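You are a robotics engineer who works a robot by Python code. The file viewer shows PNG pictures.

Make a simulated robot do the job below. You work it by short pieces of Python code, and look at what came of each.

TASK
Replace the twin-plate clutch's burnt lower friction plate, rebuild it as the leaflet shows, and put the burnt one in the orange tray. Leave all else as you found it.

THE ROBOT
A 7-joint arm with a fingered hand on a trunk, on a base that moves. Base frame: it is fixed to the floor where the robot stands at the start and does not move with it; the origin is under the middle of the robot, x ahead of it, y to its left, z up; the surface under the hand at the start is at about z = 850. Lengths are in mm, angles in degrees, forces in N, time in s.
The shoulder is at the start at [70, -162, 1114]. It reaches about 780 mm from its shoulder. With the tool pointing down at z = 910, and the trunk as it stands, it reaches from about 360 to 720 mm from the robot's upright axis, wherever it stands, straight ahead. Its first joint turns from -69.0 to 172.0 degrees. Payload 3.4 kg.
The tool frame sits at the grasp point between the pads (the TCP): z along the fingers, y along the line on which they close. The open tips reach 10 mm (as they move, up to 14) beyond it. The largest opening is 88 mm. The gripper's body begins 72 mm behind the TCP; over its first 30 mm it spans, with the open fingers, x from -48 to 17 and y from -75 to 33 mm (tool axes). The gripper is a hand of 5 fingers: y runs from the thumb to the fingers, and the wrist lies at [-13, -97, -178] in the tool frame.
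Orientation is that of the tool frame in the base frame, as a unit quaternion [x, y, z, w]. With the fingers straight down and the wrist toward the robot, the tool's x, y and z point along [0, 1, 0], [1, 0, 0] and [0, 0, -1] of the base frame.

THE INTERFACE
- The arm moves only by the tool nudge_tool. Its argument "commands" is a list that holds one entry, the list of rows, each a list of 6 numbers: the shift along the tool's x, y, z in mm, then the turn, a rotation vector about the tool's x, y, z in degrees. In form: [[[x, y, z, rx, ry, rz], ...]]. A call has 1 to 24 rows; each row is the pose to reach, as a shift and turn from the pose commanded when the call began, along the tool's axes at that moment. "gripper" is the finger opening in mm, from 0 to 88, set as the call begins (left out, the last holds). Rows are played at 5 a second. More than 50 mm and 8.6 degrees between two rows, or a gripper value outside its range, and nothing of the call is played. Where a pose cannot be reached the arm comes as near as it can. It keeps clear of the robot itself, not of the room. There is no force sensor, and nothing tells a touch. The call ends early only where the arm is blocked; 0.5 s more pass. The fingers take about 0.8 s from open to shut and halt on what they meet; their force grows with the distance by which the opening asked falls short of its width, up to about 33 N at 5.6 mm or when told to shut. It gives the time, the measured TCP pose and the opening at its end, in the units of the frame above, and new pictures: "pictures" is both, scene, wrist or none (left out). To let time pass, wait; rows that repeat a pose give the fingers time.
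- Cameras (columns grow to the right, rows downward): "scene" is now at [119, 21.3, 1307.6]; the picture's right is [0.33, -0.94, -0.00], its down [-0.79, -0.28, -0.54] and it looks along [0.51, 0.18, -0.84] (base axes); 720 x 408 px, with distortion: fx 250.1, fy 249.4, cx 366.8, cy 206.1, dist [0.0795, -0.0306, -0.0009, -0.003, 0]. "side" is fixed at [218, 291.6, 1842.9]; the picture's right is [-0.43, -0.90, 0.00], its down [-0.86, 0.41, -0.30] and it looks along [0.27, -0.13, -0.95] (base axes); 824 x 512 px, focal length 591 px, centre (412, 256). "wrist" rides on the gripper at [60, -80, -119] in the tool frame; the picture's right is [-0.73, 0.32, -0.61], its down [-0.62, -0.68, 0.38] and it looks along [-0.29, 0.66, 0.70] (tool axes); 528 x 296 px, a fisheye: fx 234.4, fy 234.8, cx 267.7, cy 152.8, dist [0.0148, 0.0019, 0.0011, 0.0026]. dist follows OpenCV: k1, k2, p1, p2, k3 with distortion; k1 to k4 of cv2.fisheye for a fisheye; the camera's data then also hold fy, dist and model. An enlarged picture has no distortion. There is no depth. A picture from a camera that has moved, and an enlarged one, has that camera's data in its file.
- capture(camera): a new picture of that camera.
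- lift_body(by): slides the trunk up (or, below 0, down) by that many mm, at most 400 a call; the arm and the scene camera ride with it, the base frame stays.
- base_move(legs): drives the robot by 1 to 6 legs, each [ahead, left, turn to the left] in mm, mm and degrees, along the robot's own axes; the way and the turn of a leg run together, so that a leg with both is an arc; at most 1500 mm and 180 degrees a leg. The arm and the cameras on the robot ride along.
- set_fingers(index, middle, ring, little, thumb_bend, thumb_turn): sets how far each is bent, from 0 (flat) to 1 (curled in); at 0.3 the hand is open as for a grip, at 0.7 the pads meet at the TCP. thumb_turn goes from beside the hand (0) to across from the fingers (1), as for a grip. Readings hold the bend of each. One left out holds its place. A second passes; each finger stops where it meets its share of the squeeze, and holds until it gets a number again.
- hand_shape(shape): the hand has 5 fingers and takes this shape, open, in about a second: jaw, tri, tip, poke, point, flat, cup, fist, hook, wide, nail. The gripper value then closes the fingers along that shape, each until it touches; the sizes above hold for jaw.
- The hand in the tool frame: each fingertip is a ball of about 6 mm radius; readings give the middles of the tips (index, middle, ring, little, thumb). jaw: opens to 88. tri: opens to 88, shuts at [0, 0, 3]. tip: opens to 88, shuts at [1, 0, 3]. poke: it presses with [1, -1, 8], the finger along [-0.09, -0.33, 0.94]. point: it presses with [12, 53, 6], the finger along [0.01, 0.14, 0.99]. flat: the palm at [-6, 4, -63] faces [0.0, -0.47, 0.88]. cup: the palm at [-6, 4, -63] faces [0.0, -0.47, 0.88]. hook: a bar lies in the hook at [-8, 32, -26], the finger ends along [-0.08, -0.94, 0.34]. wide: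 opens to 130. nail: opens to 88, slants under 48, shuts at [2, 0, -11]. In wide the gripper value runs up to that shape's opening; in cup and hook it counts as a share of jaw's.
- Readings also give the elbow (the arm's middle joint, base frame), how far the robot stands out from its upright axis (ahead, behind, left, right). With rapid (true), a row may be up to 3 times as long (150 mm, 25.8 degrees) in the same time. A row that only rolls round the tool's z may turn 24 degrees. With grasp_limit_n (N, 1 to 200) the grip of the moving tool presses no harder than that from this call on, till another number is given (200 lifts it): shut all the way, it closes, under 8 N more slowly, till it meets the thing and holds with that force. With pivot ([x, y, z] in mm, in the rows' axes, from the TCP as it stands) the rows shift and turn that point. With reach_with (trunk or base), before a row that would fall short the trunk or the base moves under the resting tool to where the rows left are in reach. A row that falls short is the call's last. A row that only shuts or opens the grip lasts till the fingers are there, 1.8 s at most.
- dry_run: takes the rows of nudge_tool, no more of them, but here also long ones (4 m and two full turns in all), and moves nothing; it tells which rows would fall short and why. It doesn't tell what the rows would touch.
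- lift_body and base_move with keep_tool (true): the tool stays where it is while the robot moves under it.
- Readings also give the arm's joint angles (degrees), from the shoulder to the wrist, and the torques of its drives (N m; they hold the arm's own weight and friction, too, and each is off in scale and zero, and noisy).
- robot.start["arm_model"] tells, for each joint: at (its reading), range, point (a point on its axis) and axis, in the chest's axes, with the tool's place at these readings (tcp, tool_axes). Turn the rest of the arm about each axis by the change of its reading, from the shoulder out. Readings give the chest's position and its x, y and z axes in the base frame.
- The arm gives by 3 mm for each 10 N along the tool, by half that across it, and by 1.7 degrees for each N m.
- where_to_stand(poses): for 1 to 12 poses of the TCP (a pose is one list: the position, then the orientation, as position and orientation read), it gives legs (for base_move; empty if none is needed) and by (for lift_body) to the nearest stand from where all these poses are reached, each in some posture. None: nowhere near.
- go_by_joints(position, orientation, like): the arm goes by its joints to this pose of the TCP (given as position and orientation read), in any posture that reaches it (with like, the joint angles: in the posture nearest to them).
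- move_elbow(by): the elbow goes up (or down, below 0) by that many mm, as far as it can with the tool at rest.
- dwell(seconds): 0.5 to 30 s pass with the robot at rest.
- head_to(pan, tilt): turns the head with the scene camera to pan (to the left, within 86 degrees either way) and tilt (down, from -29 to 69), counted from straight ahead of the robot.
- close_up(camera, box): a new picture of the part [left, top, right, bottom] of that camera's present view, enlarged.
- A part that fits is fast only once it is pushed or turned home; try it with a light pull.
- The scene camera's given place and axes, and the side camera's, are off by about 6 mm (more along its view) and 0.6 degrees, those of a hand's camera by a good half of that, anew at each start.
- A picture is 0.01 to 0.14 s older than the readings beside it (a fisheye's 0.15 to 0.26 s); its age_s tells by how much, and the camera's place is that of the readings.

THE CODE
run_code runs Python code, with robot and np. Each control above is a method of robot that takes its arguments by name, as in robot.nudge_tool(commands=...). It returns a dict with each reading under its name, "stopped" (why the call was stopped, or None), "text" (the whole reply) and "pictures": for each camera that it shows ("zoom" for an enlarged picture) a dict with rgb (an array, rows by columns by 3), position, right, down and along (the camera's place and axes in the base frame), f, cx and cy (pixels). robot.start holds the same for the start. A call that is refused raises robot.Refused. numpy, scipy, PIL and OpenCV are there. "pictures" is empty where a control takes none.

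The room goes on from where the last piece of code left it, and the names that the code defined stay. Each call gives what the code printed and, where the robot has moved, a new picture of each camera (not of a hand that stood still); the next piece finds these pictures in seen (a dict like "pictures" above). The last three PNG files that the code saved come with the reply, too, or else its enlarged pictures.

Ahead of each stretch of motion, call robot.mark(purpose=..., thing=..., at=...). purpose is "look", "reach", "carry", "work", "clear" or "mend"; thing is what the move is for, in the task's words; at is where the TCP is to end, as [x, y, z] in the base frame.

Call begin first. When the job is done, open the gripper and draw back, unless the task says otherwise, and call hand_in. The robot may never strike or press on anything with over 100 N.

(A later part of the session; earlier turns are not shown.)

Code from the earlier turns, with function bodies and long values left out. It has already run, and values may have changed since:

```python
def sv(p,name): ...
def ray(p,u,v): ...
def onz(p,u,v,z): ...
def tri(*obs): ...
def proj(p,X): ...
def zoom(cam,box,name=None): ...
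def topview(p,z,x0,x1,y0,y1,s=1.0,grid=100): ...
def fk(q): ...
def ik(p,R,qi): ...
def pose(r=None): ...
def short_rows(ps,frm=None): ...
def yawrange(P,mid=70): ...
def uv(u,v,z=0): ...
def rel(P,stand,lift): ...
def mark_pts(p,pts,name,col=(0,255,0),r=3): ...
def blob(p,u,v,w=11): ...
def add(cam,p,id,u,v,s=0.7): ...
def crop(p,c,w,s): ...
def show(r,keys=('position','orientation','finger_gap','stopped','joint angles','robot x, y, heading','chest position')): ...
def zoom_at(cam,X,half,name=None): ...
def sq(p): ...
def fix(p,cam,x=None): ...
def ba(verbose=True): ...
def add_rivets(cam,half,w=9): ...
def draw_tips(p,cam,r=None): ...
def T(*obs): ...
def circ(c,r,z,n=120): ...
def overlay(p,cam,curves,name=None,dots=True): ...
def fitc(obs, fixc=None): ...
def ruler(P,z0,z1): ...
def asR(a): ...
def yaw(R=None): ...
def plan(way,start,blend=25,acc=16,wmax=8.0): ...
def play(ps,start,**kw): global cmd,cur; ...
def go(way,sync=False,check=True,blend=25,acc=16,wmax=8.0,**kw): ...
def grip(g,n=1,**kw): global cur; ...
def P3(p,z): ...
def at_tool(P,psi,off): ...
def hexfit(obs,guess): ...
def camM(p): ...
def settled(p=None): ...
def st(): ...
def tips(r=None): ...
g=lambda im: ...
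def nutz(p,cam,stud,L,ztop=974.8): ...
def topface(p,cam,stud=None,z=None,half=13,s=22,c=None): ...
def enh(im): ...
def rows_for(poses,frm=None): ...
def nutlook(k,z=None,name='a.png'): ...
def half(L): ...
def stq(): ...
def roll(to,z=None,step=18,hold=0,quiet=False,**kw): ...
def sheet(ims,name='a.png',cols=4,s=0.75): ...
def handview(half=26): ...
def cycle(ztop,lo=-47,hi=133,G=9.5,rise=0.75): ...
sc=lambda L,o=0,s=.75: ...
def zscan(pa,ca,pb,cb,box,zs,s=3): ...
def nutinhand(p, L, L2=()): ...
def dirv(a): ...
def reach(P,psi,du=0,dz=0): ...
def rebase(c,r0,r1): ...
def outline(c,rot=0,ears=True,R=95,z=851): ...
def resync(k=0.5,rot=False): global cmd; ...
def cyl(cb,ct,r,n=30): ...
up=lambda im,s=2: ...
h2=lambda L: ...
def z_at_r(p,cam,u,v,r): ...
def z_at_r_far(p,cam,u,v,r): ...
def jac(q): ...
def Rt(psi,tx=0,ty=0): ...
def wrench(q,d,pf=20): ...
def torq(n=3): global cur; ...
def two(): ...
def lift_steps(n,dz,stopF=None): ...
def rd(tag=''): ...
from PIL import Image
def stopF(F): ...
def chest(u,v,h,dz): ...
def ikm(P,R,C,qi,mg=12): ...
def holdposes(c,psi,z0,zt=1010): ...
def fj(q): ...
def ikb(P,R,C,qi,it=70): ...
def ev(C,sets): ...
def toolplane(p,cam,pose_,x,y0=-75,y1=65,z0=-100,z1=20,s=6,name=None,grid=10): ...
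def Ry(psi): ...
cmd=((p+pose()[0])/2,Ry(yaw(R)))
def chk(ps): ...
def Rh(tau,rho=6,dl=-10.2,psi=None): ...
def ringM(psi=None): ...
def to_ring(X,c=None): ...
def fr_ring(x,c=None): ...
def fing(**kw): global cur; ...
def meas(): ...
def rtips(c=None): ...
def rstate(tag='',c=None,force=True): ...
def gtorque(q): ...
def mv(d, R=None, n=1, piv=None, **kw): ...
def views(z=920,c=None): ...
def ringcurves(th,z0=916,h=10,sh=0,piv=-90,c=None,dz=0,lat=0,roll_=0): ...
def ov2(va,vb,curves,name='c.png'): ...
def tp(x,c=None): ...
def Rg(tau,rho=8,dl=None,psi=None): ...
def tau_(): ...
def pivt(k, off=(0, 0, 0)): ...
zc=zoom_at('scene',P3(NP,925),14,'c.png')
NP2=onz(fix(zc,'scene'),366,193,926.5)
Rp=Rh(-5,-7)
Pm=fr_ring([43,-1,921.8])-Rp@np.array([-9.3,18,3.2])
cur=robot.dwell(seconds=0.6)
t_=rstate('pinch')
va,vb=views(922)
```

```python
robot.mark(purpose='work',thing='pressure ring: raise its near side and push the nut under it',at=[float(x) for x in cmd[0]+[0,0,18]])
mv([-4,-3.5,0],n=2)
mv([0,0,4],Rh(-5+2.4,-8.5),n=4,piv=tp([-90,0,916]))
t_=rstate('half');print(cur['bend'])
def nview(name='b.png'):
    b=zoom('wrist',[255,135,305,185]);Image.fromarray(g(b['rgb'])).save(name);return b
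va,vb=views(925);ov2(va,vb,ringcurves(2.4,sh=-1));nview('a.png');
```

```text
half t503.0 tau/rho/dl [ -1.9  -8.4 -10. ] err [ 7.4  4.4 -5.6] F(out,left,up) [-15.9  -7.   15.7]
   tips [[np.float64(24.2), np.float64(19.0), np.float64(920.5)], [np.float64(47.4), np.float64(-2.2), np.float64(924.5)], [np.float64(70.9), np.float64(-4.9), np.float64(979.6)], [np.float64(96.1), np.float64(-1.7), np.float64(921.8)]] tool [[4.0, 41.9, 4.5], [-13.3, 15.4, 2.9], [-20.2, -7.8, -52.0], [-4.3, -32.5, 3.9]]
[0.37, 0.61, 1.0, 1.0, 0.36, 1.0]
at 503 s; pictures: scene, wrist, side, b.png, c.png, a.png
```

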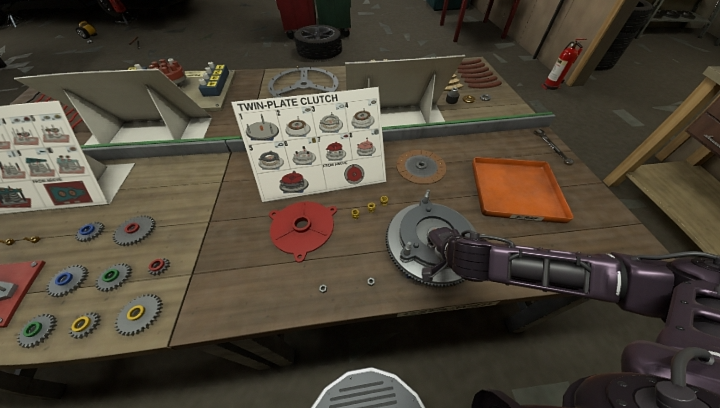

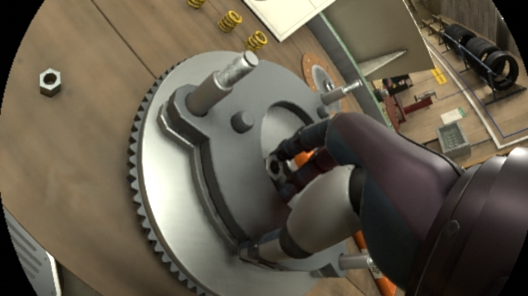

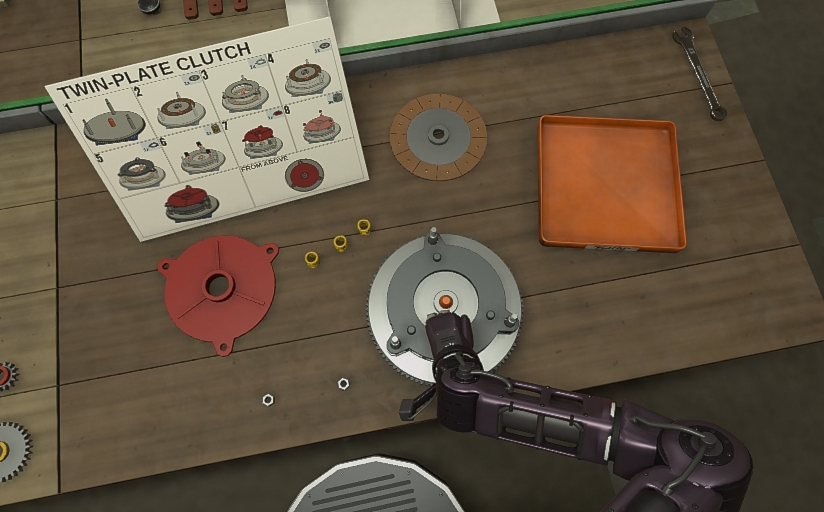

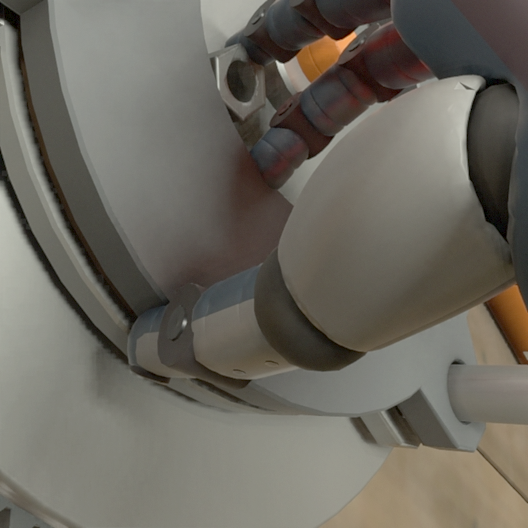

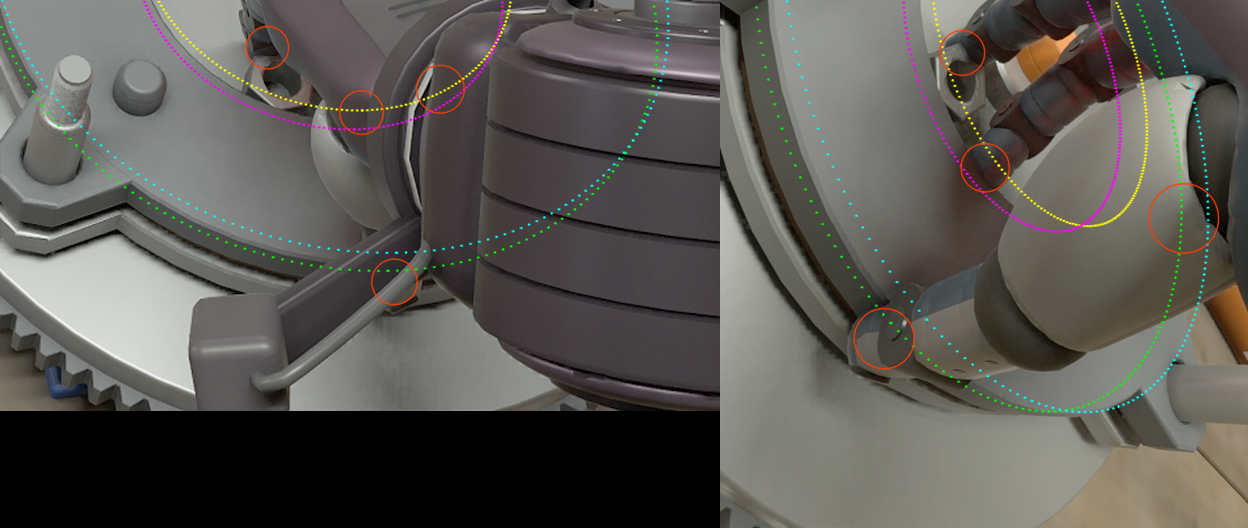

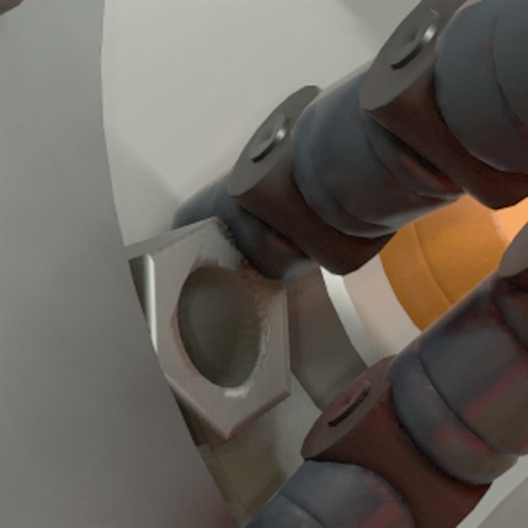

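```python
robot.mark(purpose='mend',thing='pressure ring: pinch with two fingers',at=[float(x) for x in fr_ring([62,5,923])])
mv([4,3,-7],n=2)
fing(middle=0.57,thumb_bend=0.32)
t_=rstate('open',force=False)
mv([0,0,16],Rh(-2.5,9),n=5,piv=[-9.3,18,3.2])
fing(ring=0.57)
cur=robot.dwell(seconds=1.2);t_=rstate('hover',force=False);print(cur['bend'])
va,vb=views(925);nb=nview('c.png')
```

```text
505.0 bend [0.36, 0.56, 1.0, 1.0, 0.36, 0.98] tips [[6.5, 44.0, 3.0], [-9.0, 20.4, 3.4], [-20.2, -7.8, -52.0], [-0.2, -47.2, 2.3]] None
open t505.0 tau/rho/dl [ -2.7  -8.9 -10.1] err [-2.7  1.2 -0. ]
   tips [[np.float64(16.4), np.float64(22.0), np.float64(920.7)], [np.float64(37.0), np.float64(2.7), np.float64(922.3)], [np.float64(65.5), np.float64(-4.5), np.float64(978.3)], [np.float64(105.1), np.float64(-0.3), np.float64(920.7)]] tool [[6.5, 44.0, 3.0], [-9.0, 20.4, 3.4], [-20.2, -7.8, -52.0], [-0.2, -47.2, 2.3]]
507.7 bend [0.36, 0.56, 0.75, 1.0, 0.34, 0.98] tips [[6.9, 43.3, 2.6], [-9.0, 20.4, 3.4], [-22.5, 7.7, -17.3], [0.1, -47.5, 1.7]] None
hover t508.9 tau/rho/dl [ -2.9   8.7 -10.2] err [-1.6  0.2 -0.1]
   tips [[np.float64(18.7), np.float64(21.2), np.float64(943.3)], [np.float64(38.1), np.float64(1.8), np.float64(938.5)], [np.float64(35.8), np.float64(-13.4), np.float64(939.5)], [np.float64(106.6), np.float64(-1.6), np.float64(936.2)]] tool [[6.9, 43.3, 2.6], [-9.0, 20.4, 3.4], [-24.1, 20.1, 0.2], [0.1, -47.5, 1.7]]
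[0.36, 0.56, 0.56, 1.0, 0.34, 0.98]
at 509 s; pictures: scene, wrist, side, a.png, b.png, c.png
```

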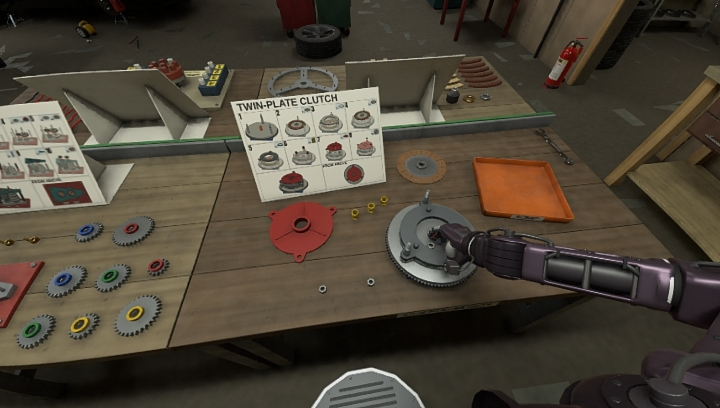

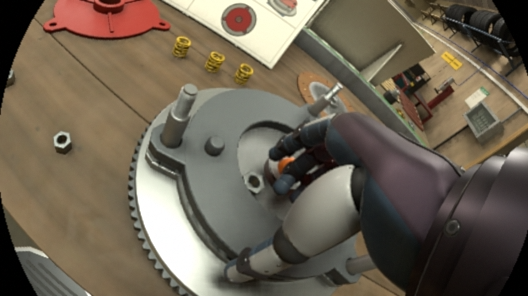

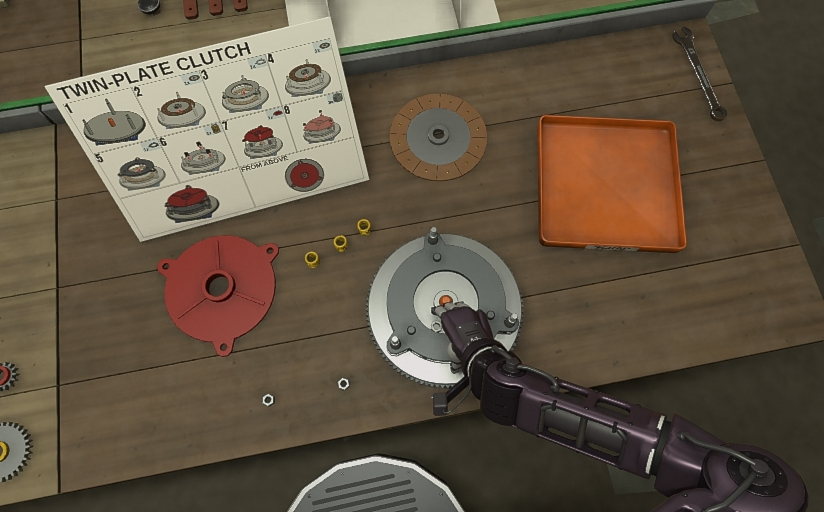

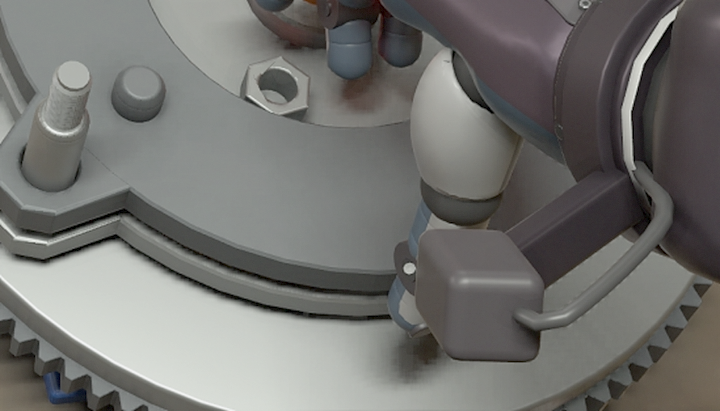

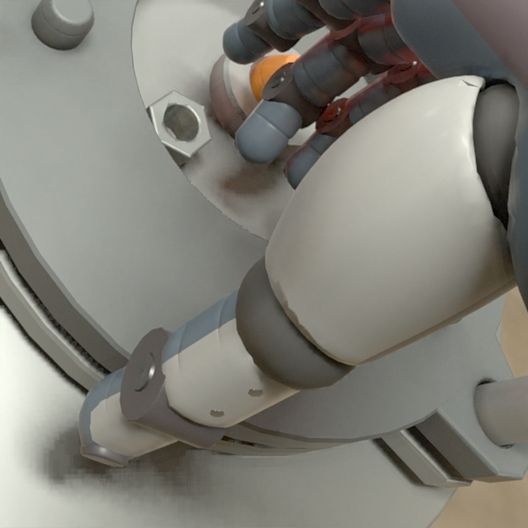

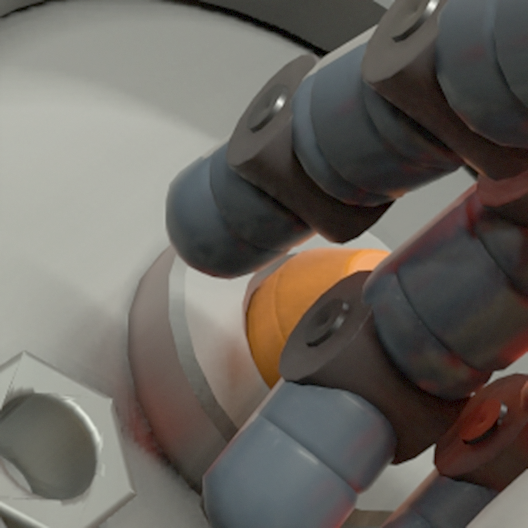

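```python
NP3=to_ring(onz(fix(va,'scene'),277,85,926.5));print('nut',NP3)
t_=rtips();mv([42.3-t_[1,0],1.2-t_[1,1],929-t_[1,2]],Rh(-3,7),n=3,piv=[-9.3,20.4,3.3])
t_=rstate('near',force=False)
mv([(42.3-t_[1,0])*0.7,(1.2-t_[1,1])*0.7,921.0-t_[1,2]],n=3)
t_=rstate('down',force=False);TB=torq(2);E0=(meas()[0]-cmd[0])@ringM()
assert t_[1,2]<922.5 and t_[1,0]<46
fing(middle=0.9,ring=0.9,thumb_bend=0.8)
cur=robot.dwell(seconds=0.6);t_=rstate('pinch');print(cur['bend'])
va,vb=views(922);ov2(va,vb,ringcurves(0,sh=-0.5))
```

```text
nut [ 38.16  19.66 926.5 ]
near t509.9 tau/rho/dl [ -3.4   6.8 -10.3] err [-0.7  0.   0.5]
   tips [[np.float64(23.7), np.float64(20.6), np.float64(934.0)], [np.float64(43.2), np.float64(1.0), np.float64(929.7)], [np.float64(38.7), np.float64(-12.4), np.float64(932.1)], [np.float64(111.6), np.float64(-2.3), np.float64(926.9)]] tool [[6.9, 43.3, 2.6], [-9.0, 20.4, 3.4], [-22.7, 22.6, -0.3], [0.1, -47.5, 1.7]]
down t510.8 tau/rho/dl [ -3.4   6.8 -10.2] err [-1.6 -0.1  0.9]
   tips [[np.float64(22.2), np.float64(20.4), np.float64(925.7)], [np.float64(41.6), np.float64(1.0), np.float64(921.4)], [np.float64(37.2), np.float64(-12.5), np.float64(923.8)], [np.float64(110.0), np.float64(-2.3), np.float64(918.6)]] tool [[6.9, 43.3, 2.6], [-9.0, 20.4, 3.4], [-22.7, 22.6, -0.3], [0.1, -47.5, 1.7]]
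512.6 bend [0.36, 0.62, 0.64, 1.0, 0.36, 1.0] tips [[6.9, 43.3, 2.6], [-10.4, 15.1, 3.1], [-24.9, 13.5, -0.9], [-2.8, -32.4, 4.0]] None
pinch t513.2 tau/rho/dl [ -2.9   7.1 -10.3] err [0.6 2.  0.4] F(out,left,up) [-3.2 -2.2 -0.4]
   tips [[np.float64(24.4), np.float64(22.6), np.float64(924.8)], [np.float64(48.8), np.float64(0.8), np.float64(920.4)], [np.float64(47.9), np.float64(-14.1), np.float64(922.6)], [np.float64(96.8), np.float64(-0.1), np.float64(916.9)]] tool [[6.9, 43.3, 2.6], [-10.4, 15.1, 3.1], [-24.9, 13.5, -0.9], [-2.8, -32.4, 4.0]]
[0.36, 0.62, 0.64, 1.0, 0.36, 1.0]
at 513 s; pictures: scene, wrist, side, a.png, b.png, c.png
```

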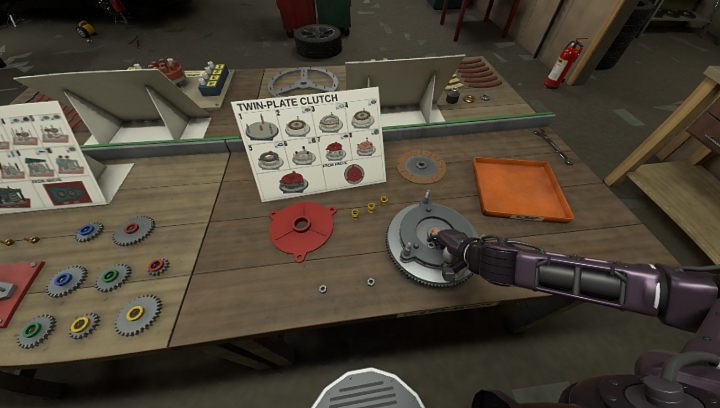

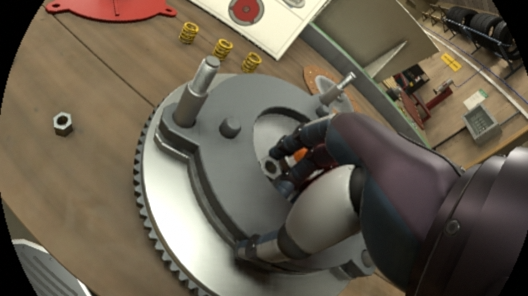

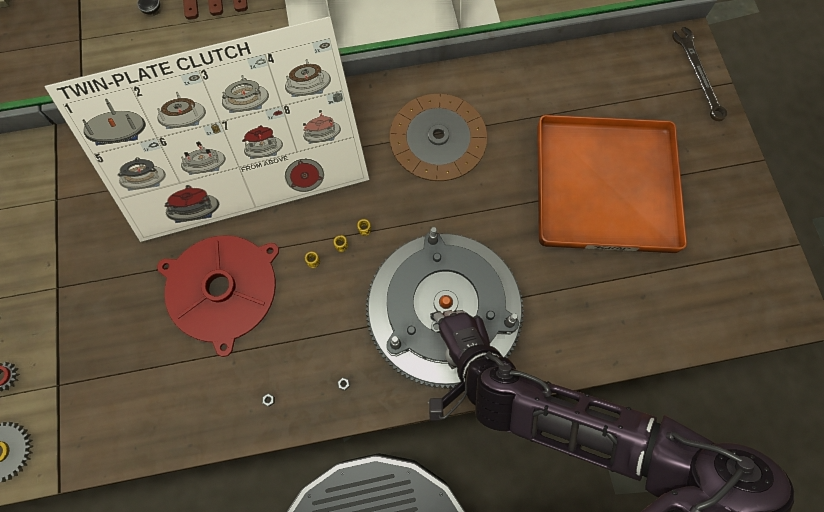

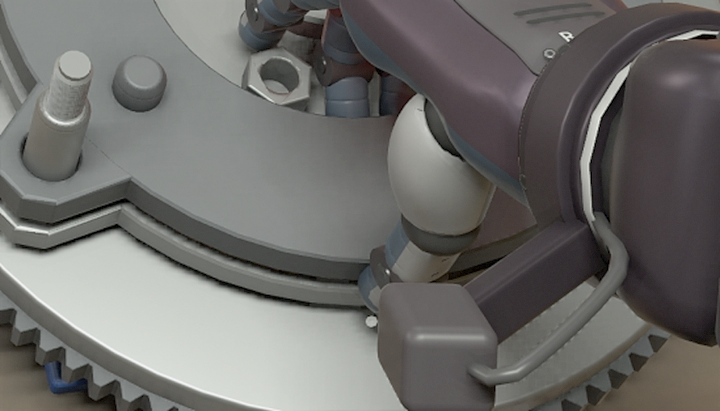

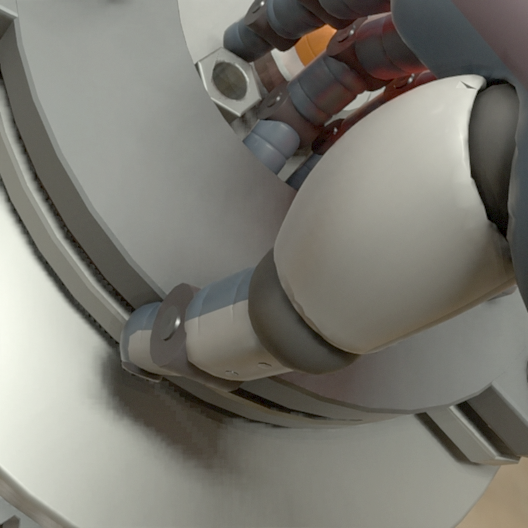

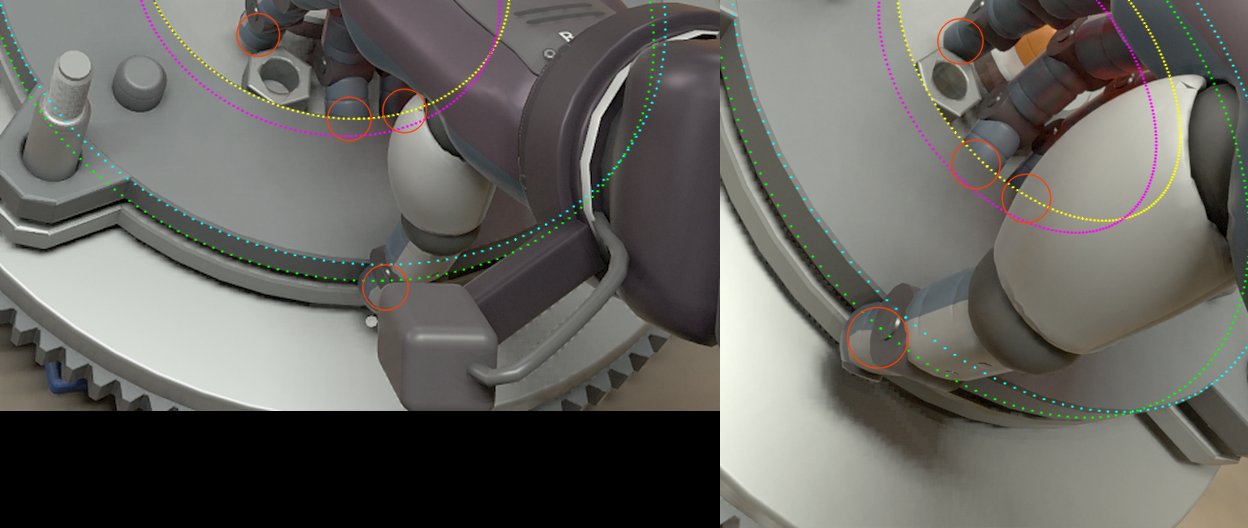

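```python
robot.mark(purpose='work',thing='pressure ring: raise its near side and push the nut under it',at=[float(x) for x in cmd[0]+[0,0,18]])
mv([1,1.5,5.5],Rh(-3+5.0,7),n=7,piv=tp([-90,0,916]))
t_=rstate('raised');print(cur['bend'])
va,vb=views(925);ov2(va,vb,ringcurves(4.8,sh=-0.5));nview('b.png');
```

```text
raised t514.9 tau/rho/dl [  2.3   6.9 -10.2] err [ 0.9  1.  -2.8] F(out,left,up) [-3.4 -0.3 14.4]
   tips [[np.float64(24.5), np.float64(23.1), np.float64(936.9)], [np.float64(49.3), np.float64(1.3), np.float64(934.7)], [np.float64(48.2), np.float64(-13.6), np.float64(936.9)], [np.float64(97.4), np.float64(0.5), np.float64(935.6)]] tool [[6.9, 43.3, 2.6], [-10.4, 15.1, 3.1], [-24.9, 13.5, -0.9], [-2.8, -32.4, 4.0]]
[0.36, 0.62, 0.64, 1.0, 0.36, 1.0]
at 515 s; pictures: scene, wrist, side, a.png, c.png, b.png
```

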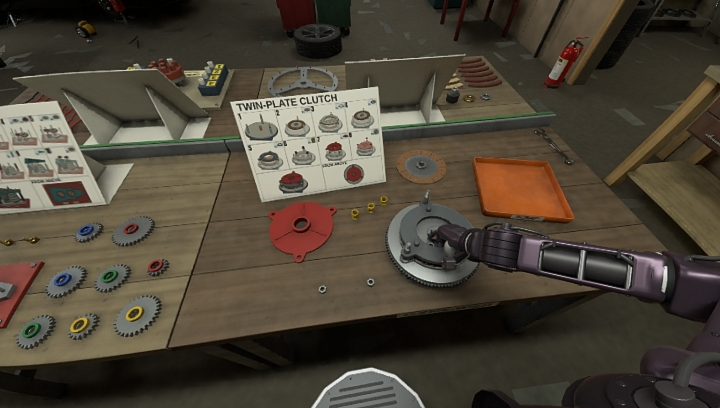

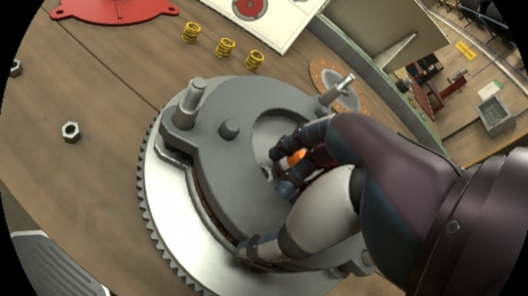

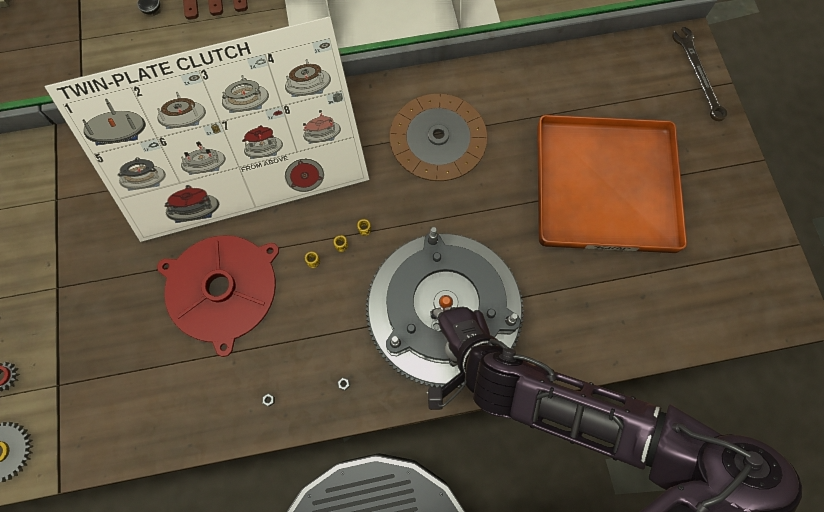

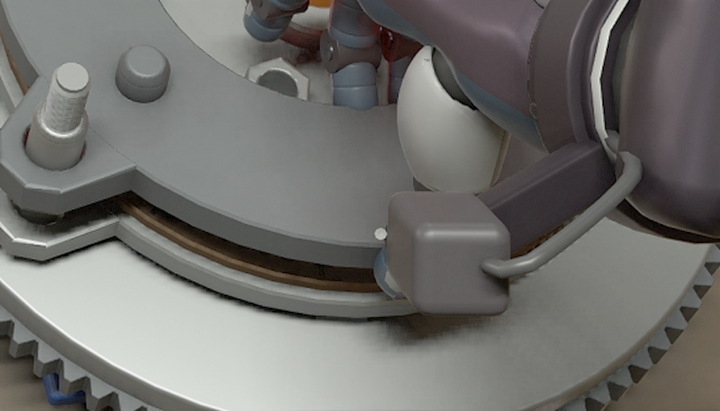

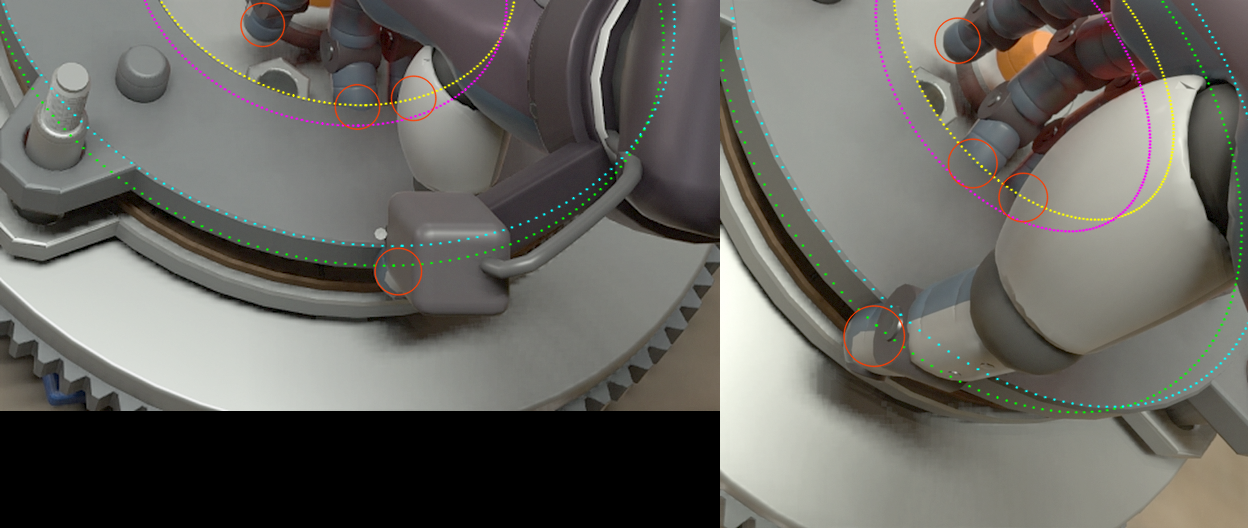

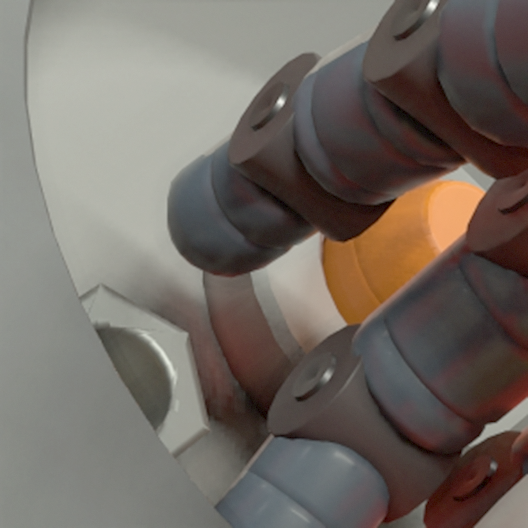

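```python
mv([-6,0,-1.2],n=3)
mv([0,0,0],Rh(4.2,0.5),n=5,piv=[-9,-32,4])
t_=rstate('rolled');print(cur['bend'])
va,vb=views(925);ov2(va,vb,ringcurves(4.8,sh=-0.5));nview('b.png');
```

```text
rolled t516.8 tau/rho/dl [  4.4   0.8 -10.1] err [ 4.6 -0.  -1.4] F(out,left,up) [-12.3  -0.6  11.8]
   tips [[np.float64(22.4), np.float64(22.3), np.float64(931.2)], [np.float64(48.6), np.float64(0.2), np.float64(933.0)], [np.float64(46.7), np.float64(-13.9), np.float64(936.0)], [np.float64(97.3), np.float64(-0.8), np.float64(935.3)]] tool [[6.9, 43.3, 2.6], [-10.3, 13.6, 2.5], [-24.4, 12.7, -0.8], [-2.8, -34.6, 4.0]]
[0.36, 0.64, 0.66, 1.0, 0.36, 1.0]
at 517 s; pictures: scene, wrist, side, a.png, c.png, b.png
```

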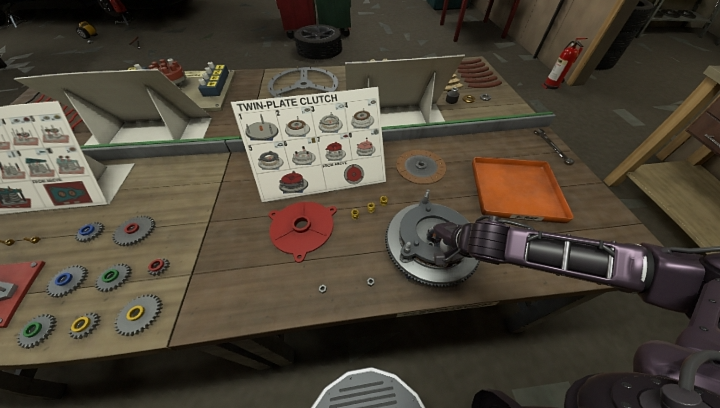

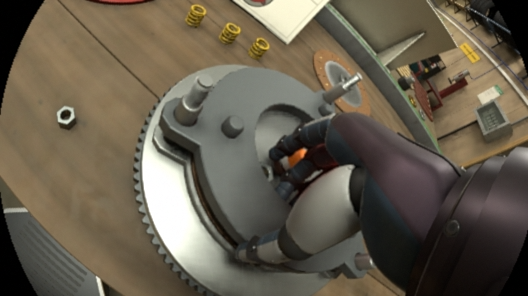

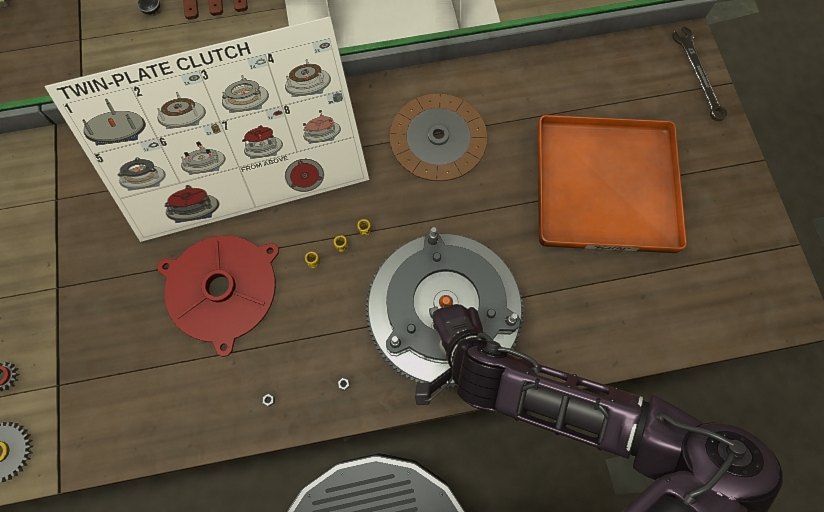

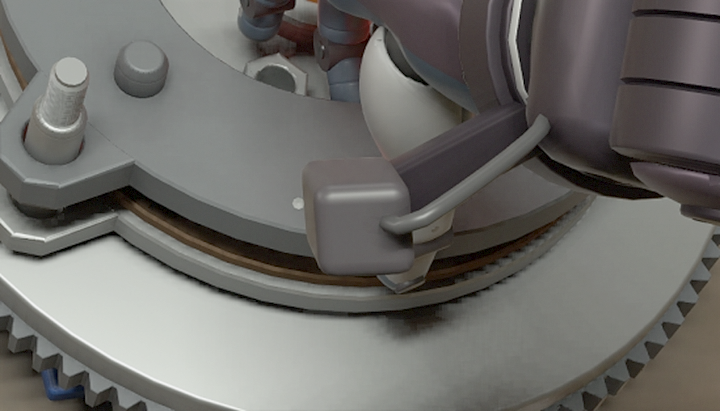

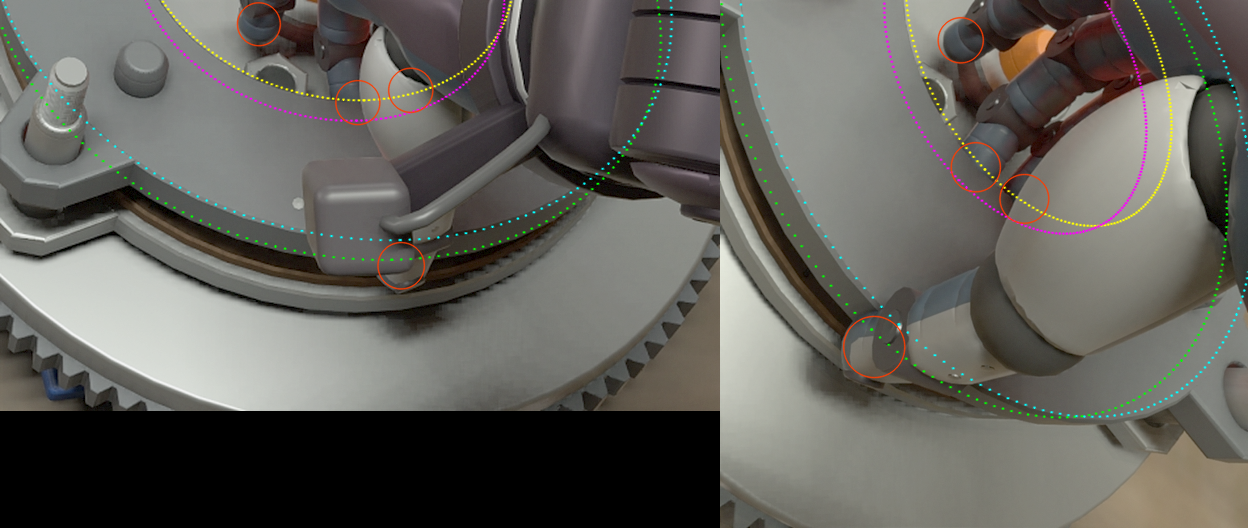

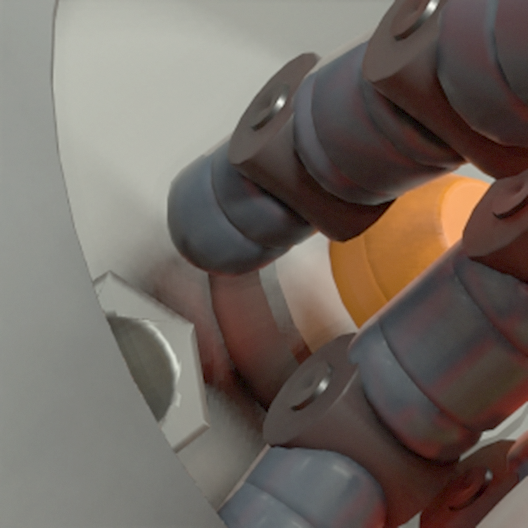

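```python
fing(index=0.465)
t_=rstate('pushed nut');print(cur['bend'])
va,vb=views(925);ov2(va,vb,ringcurves(4.8,sh=-0.5));nview('b.png')
a=zoom_at('scene',fr_ring([40,18,927]),8);Image.fromarray(g(a['rgb'])).save('a.png')
```

```text
517.7 bend [0.46, 0.64, 0.66, 1.0, 0.36, 1.0] tips [[5.0, 32.0, 3.6], [-10.3, 13.6, 2.5], [-23.0, 11.5, -0.8], [-2.6, -33.6, 4.1]] None
pushed nut t517.7 tau/rho/dl [  4.5   0.7 -10.5] err [ 4.4 -0.4 -0.3] F(out,left,up) [-12.1   0.8  11.8]
   tips [[np.float64(33.1), np.float64(18.3), np.float64(932.1)], [np.float64(48.2), np.float64(-0.1), np.float64(934.1)], [np.float64(47.7), np.float64(-13.0), np.float64(937.2)], [np.float64(96.0), np.float64(-1.1), np.float64(936.2)]] tool [[5.0, 32.0, 3.6], [-10.3, 13.6, 2.5], [-23.0, 11.5, -0.8], [-2.6, -33.6, 4.1]]
[0.46, 0.64, 0.66, 1.0, 0.36, 1.0]
at 518 s; pictures: scene, wrist, side, c.png, b.png, a.png
```

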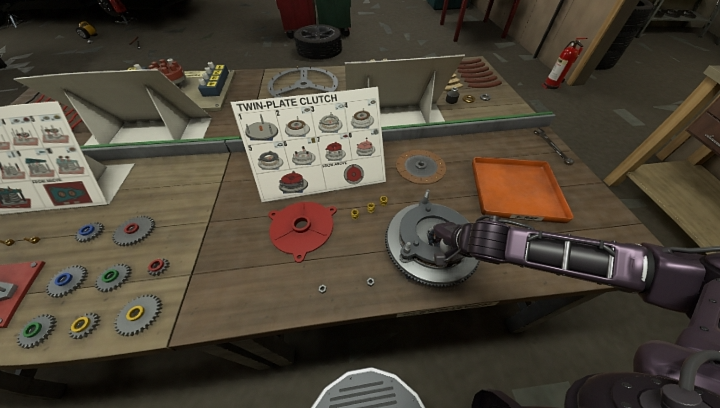

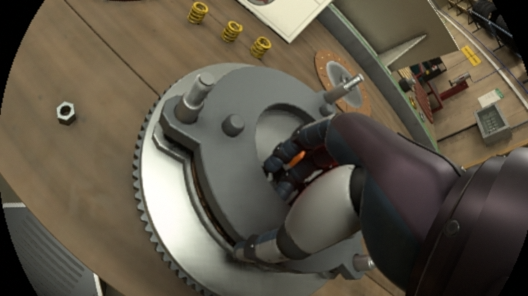

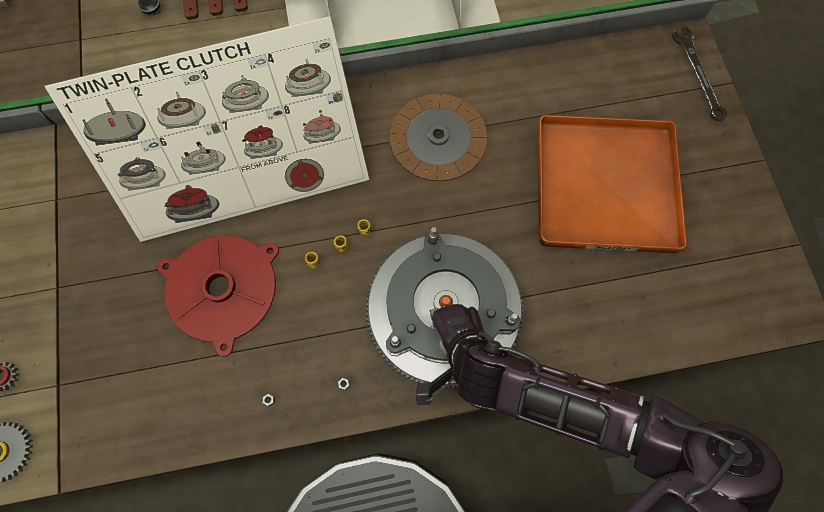

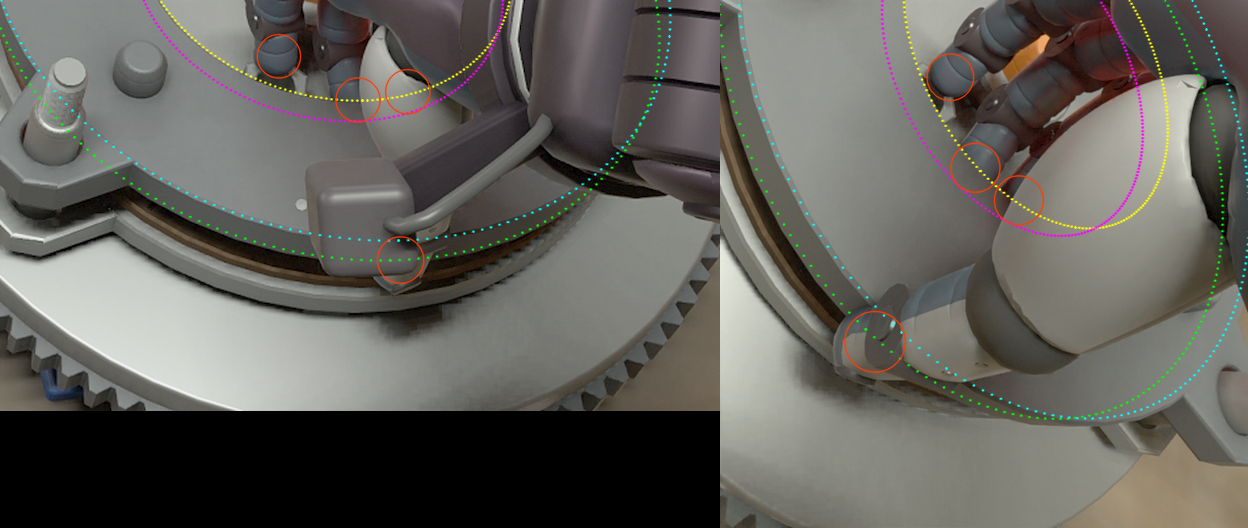

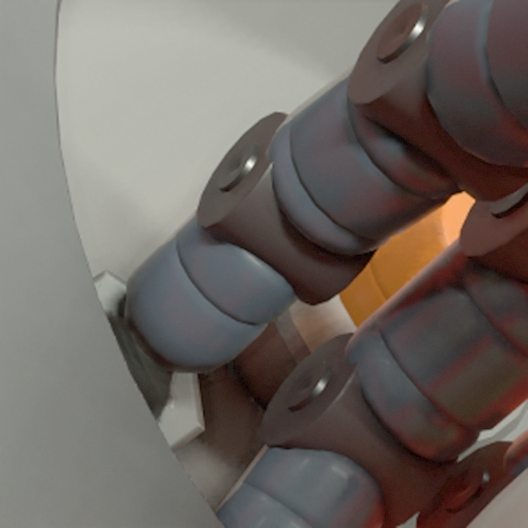

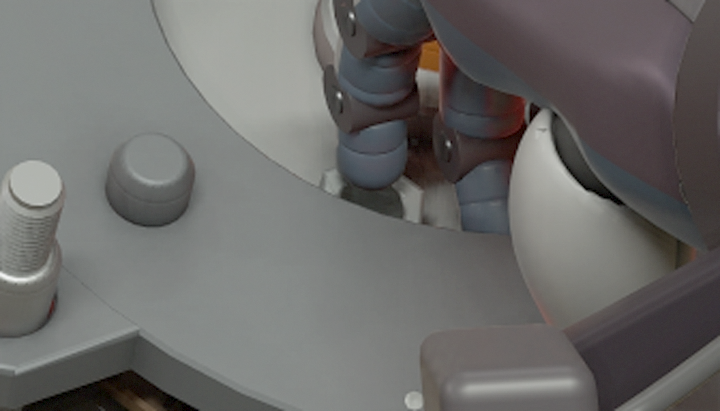

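```python
mv([0,0,-0.3],Rh(4.4,-4.5),n=4,piv=[-11,-33,4])
t_=rstate('rolled')
nview('a.png')
fing(index=0.53)
t_=rstate('drag');print(cur['bend'])
nview('b.png')
a=zoom_at('scene',fr_ring([40,18,927]),8);Image.fromarray(g(a['rgb'])).save('c.png')
```

```text
rolled t518.9 tau/rho/dl [  3.8  -4.2 -10.6] err [4. 1. 2.] F(out,left,up) [-10.1  -1.2   6. ]
   tips [[np.float64(32.5), np.float64(19.4), np.float64(932.3)], [np.float64(48.3), np.float64(2.0), np.float64(936.4)], [np.float64(47.4), np.float64(-12.7), np.float64(940.1)], [np.float64(95.9), np.float64(-0.7), np.float64(937.5)]] tool [[4.5, 32.2, 3.2], [-9.8, 13.2, 1.5], [-24.6, 11.1, -1.2], [-3.5, -34.0, 3.7]]
519.8 bend [0.56, 0.65, 0.68, 1.0, 0.35, 1.0] tips [[5.2, 20.7, 2.7], [-9.8, 13.2, 1.5], [-24.6, 11.1, -1.9], [-2.7, -34.8, 3.4]] None
drag t519.8 tau/rho/dl [  4.   -4.5 -10.7] err [2.7 0.7 1.2] F(out,left,up) [-9.6 -1.3  6. ]
   tips [[np.float64(42.6), np.float64(17.7), np.float64(932.8)], [np.float64(47.0), np.float64(1.7), np.float64(935.6)], [np.float64(46.0), np.float64(-12.9), np.float64(940.1)], [np.float64(95.5), np.float64(-0.3), np.float64(937.3)]] tool [[5.2, 20.7, 2.7], [-9.8, 13.2, 1.5], [-24.6, 11.1, -1.9], [-2.7, -34.8, 3.4]]
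[0.56, 0.65, 0.68, 1.0, 0.35, 1.0]
at 520 s; pictures: scene, wrist, side, a.png, b.png, c.png
```

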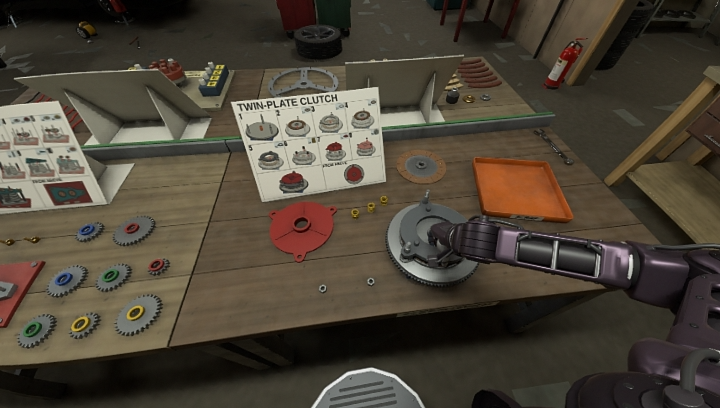

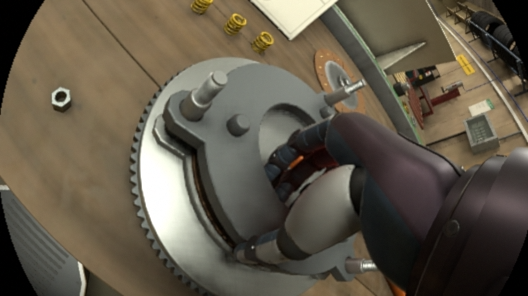

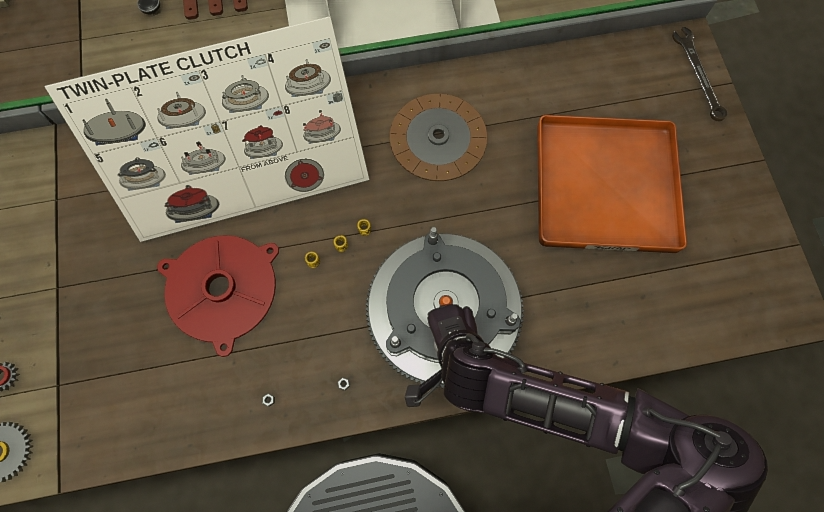

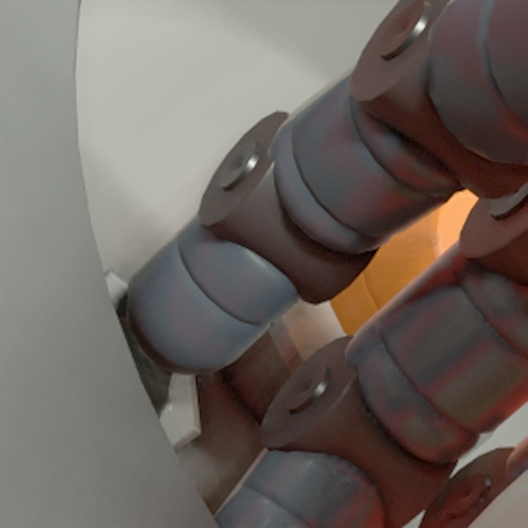

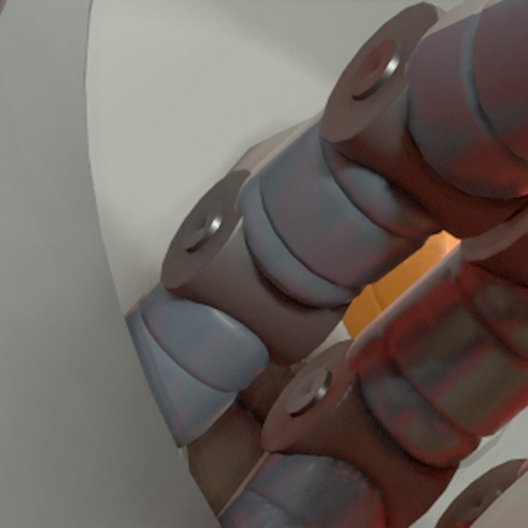

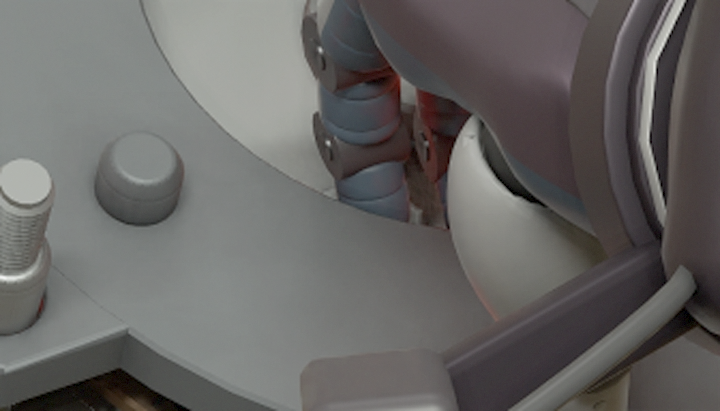

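```python
mv([0,0,0],Rh(3.5,6),n=5,piv=[-24.6,11,-1.5])
t_=rstate('rolled back')
a1=zoom_at('scene',fr_ring([40,18,927]),8)
mv([4,0,-6.5],n=4)
t_=rstate('lowered')
a2=zoom_at('scene',fr_ring([40,18,927]),8)
sheet([g(a1['rgb']),g(a2['rgb'])],'a.png',2,1)
va_=zoom_at('scene',fr_ring([75,0,925]),22);vb_=zoom('wrist',[220,140,340,296]);ov2(va_,vb_,ringcurves(4.4,sh=-0.5))
```

```text
rolled back t521.2 tau/rho/dl [  3.1   5.6 -10.7] err [2.9 0.5 0.5] F(out,left,up) [-8.3  0.7 11.6]
   tips [[np.float64(42.3), np.float64(18.2), np.float64(937.8)], [np.float64(46.9), np.float64(2.0), np.float64(937.7)], [np.float64(46.3), np.float64(-13.4), np.float64(940.4)], [np.float64(95.5), np.float64(0.3), np.float64(938.3)]] tool [[5.2, 20.7, 2.7], [-9.8, 13.2, 1.5], [-24.7, 10.9, -2.7], [-2.7, -34.8, 3.4]]
lowered t522.5 tau/rho/dl [  2.9   5.7 -10.9] err [-0.2  1.   4.9] F(out,left,up) [-4.   0.   2.5]
   tips [[np.float64(43.3), np.float64(18.7), np.float64(935.8)], [np.float64(47.8), np.float64(2.5), np.float64(935.6)], [np.float64(47.1), np.float64(-12.9), np.float64(938.2)], [np.float64(96.3), np.float64(0.6), np.float64(935.9)]] tool [[5.2, 20.7, 2.7], [-9.8, 13.2, 1.5], [-24.7, 10.9, -2.7], [-2.7, -34.8, 3.4]]
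at 523 s; pictures: scene, wrist, side, a.png, c.png
```

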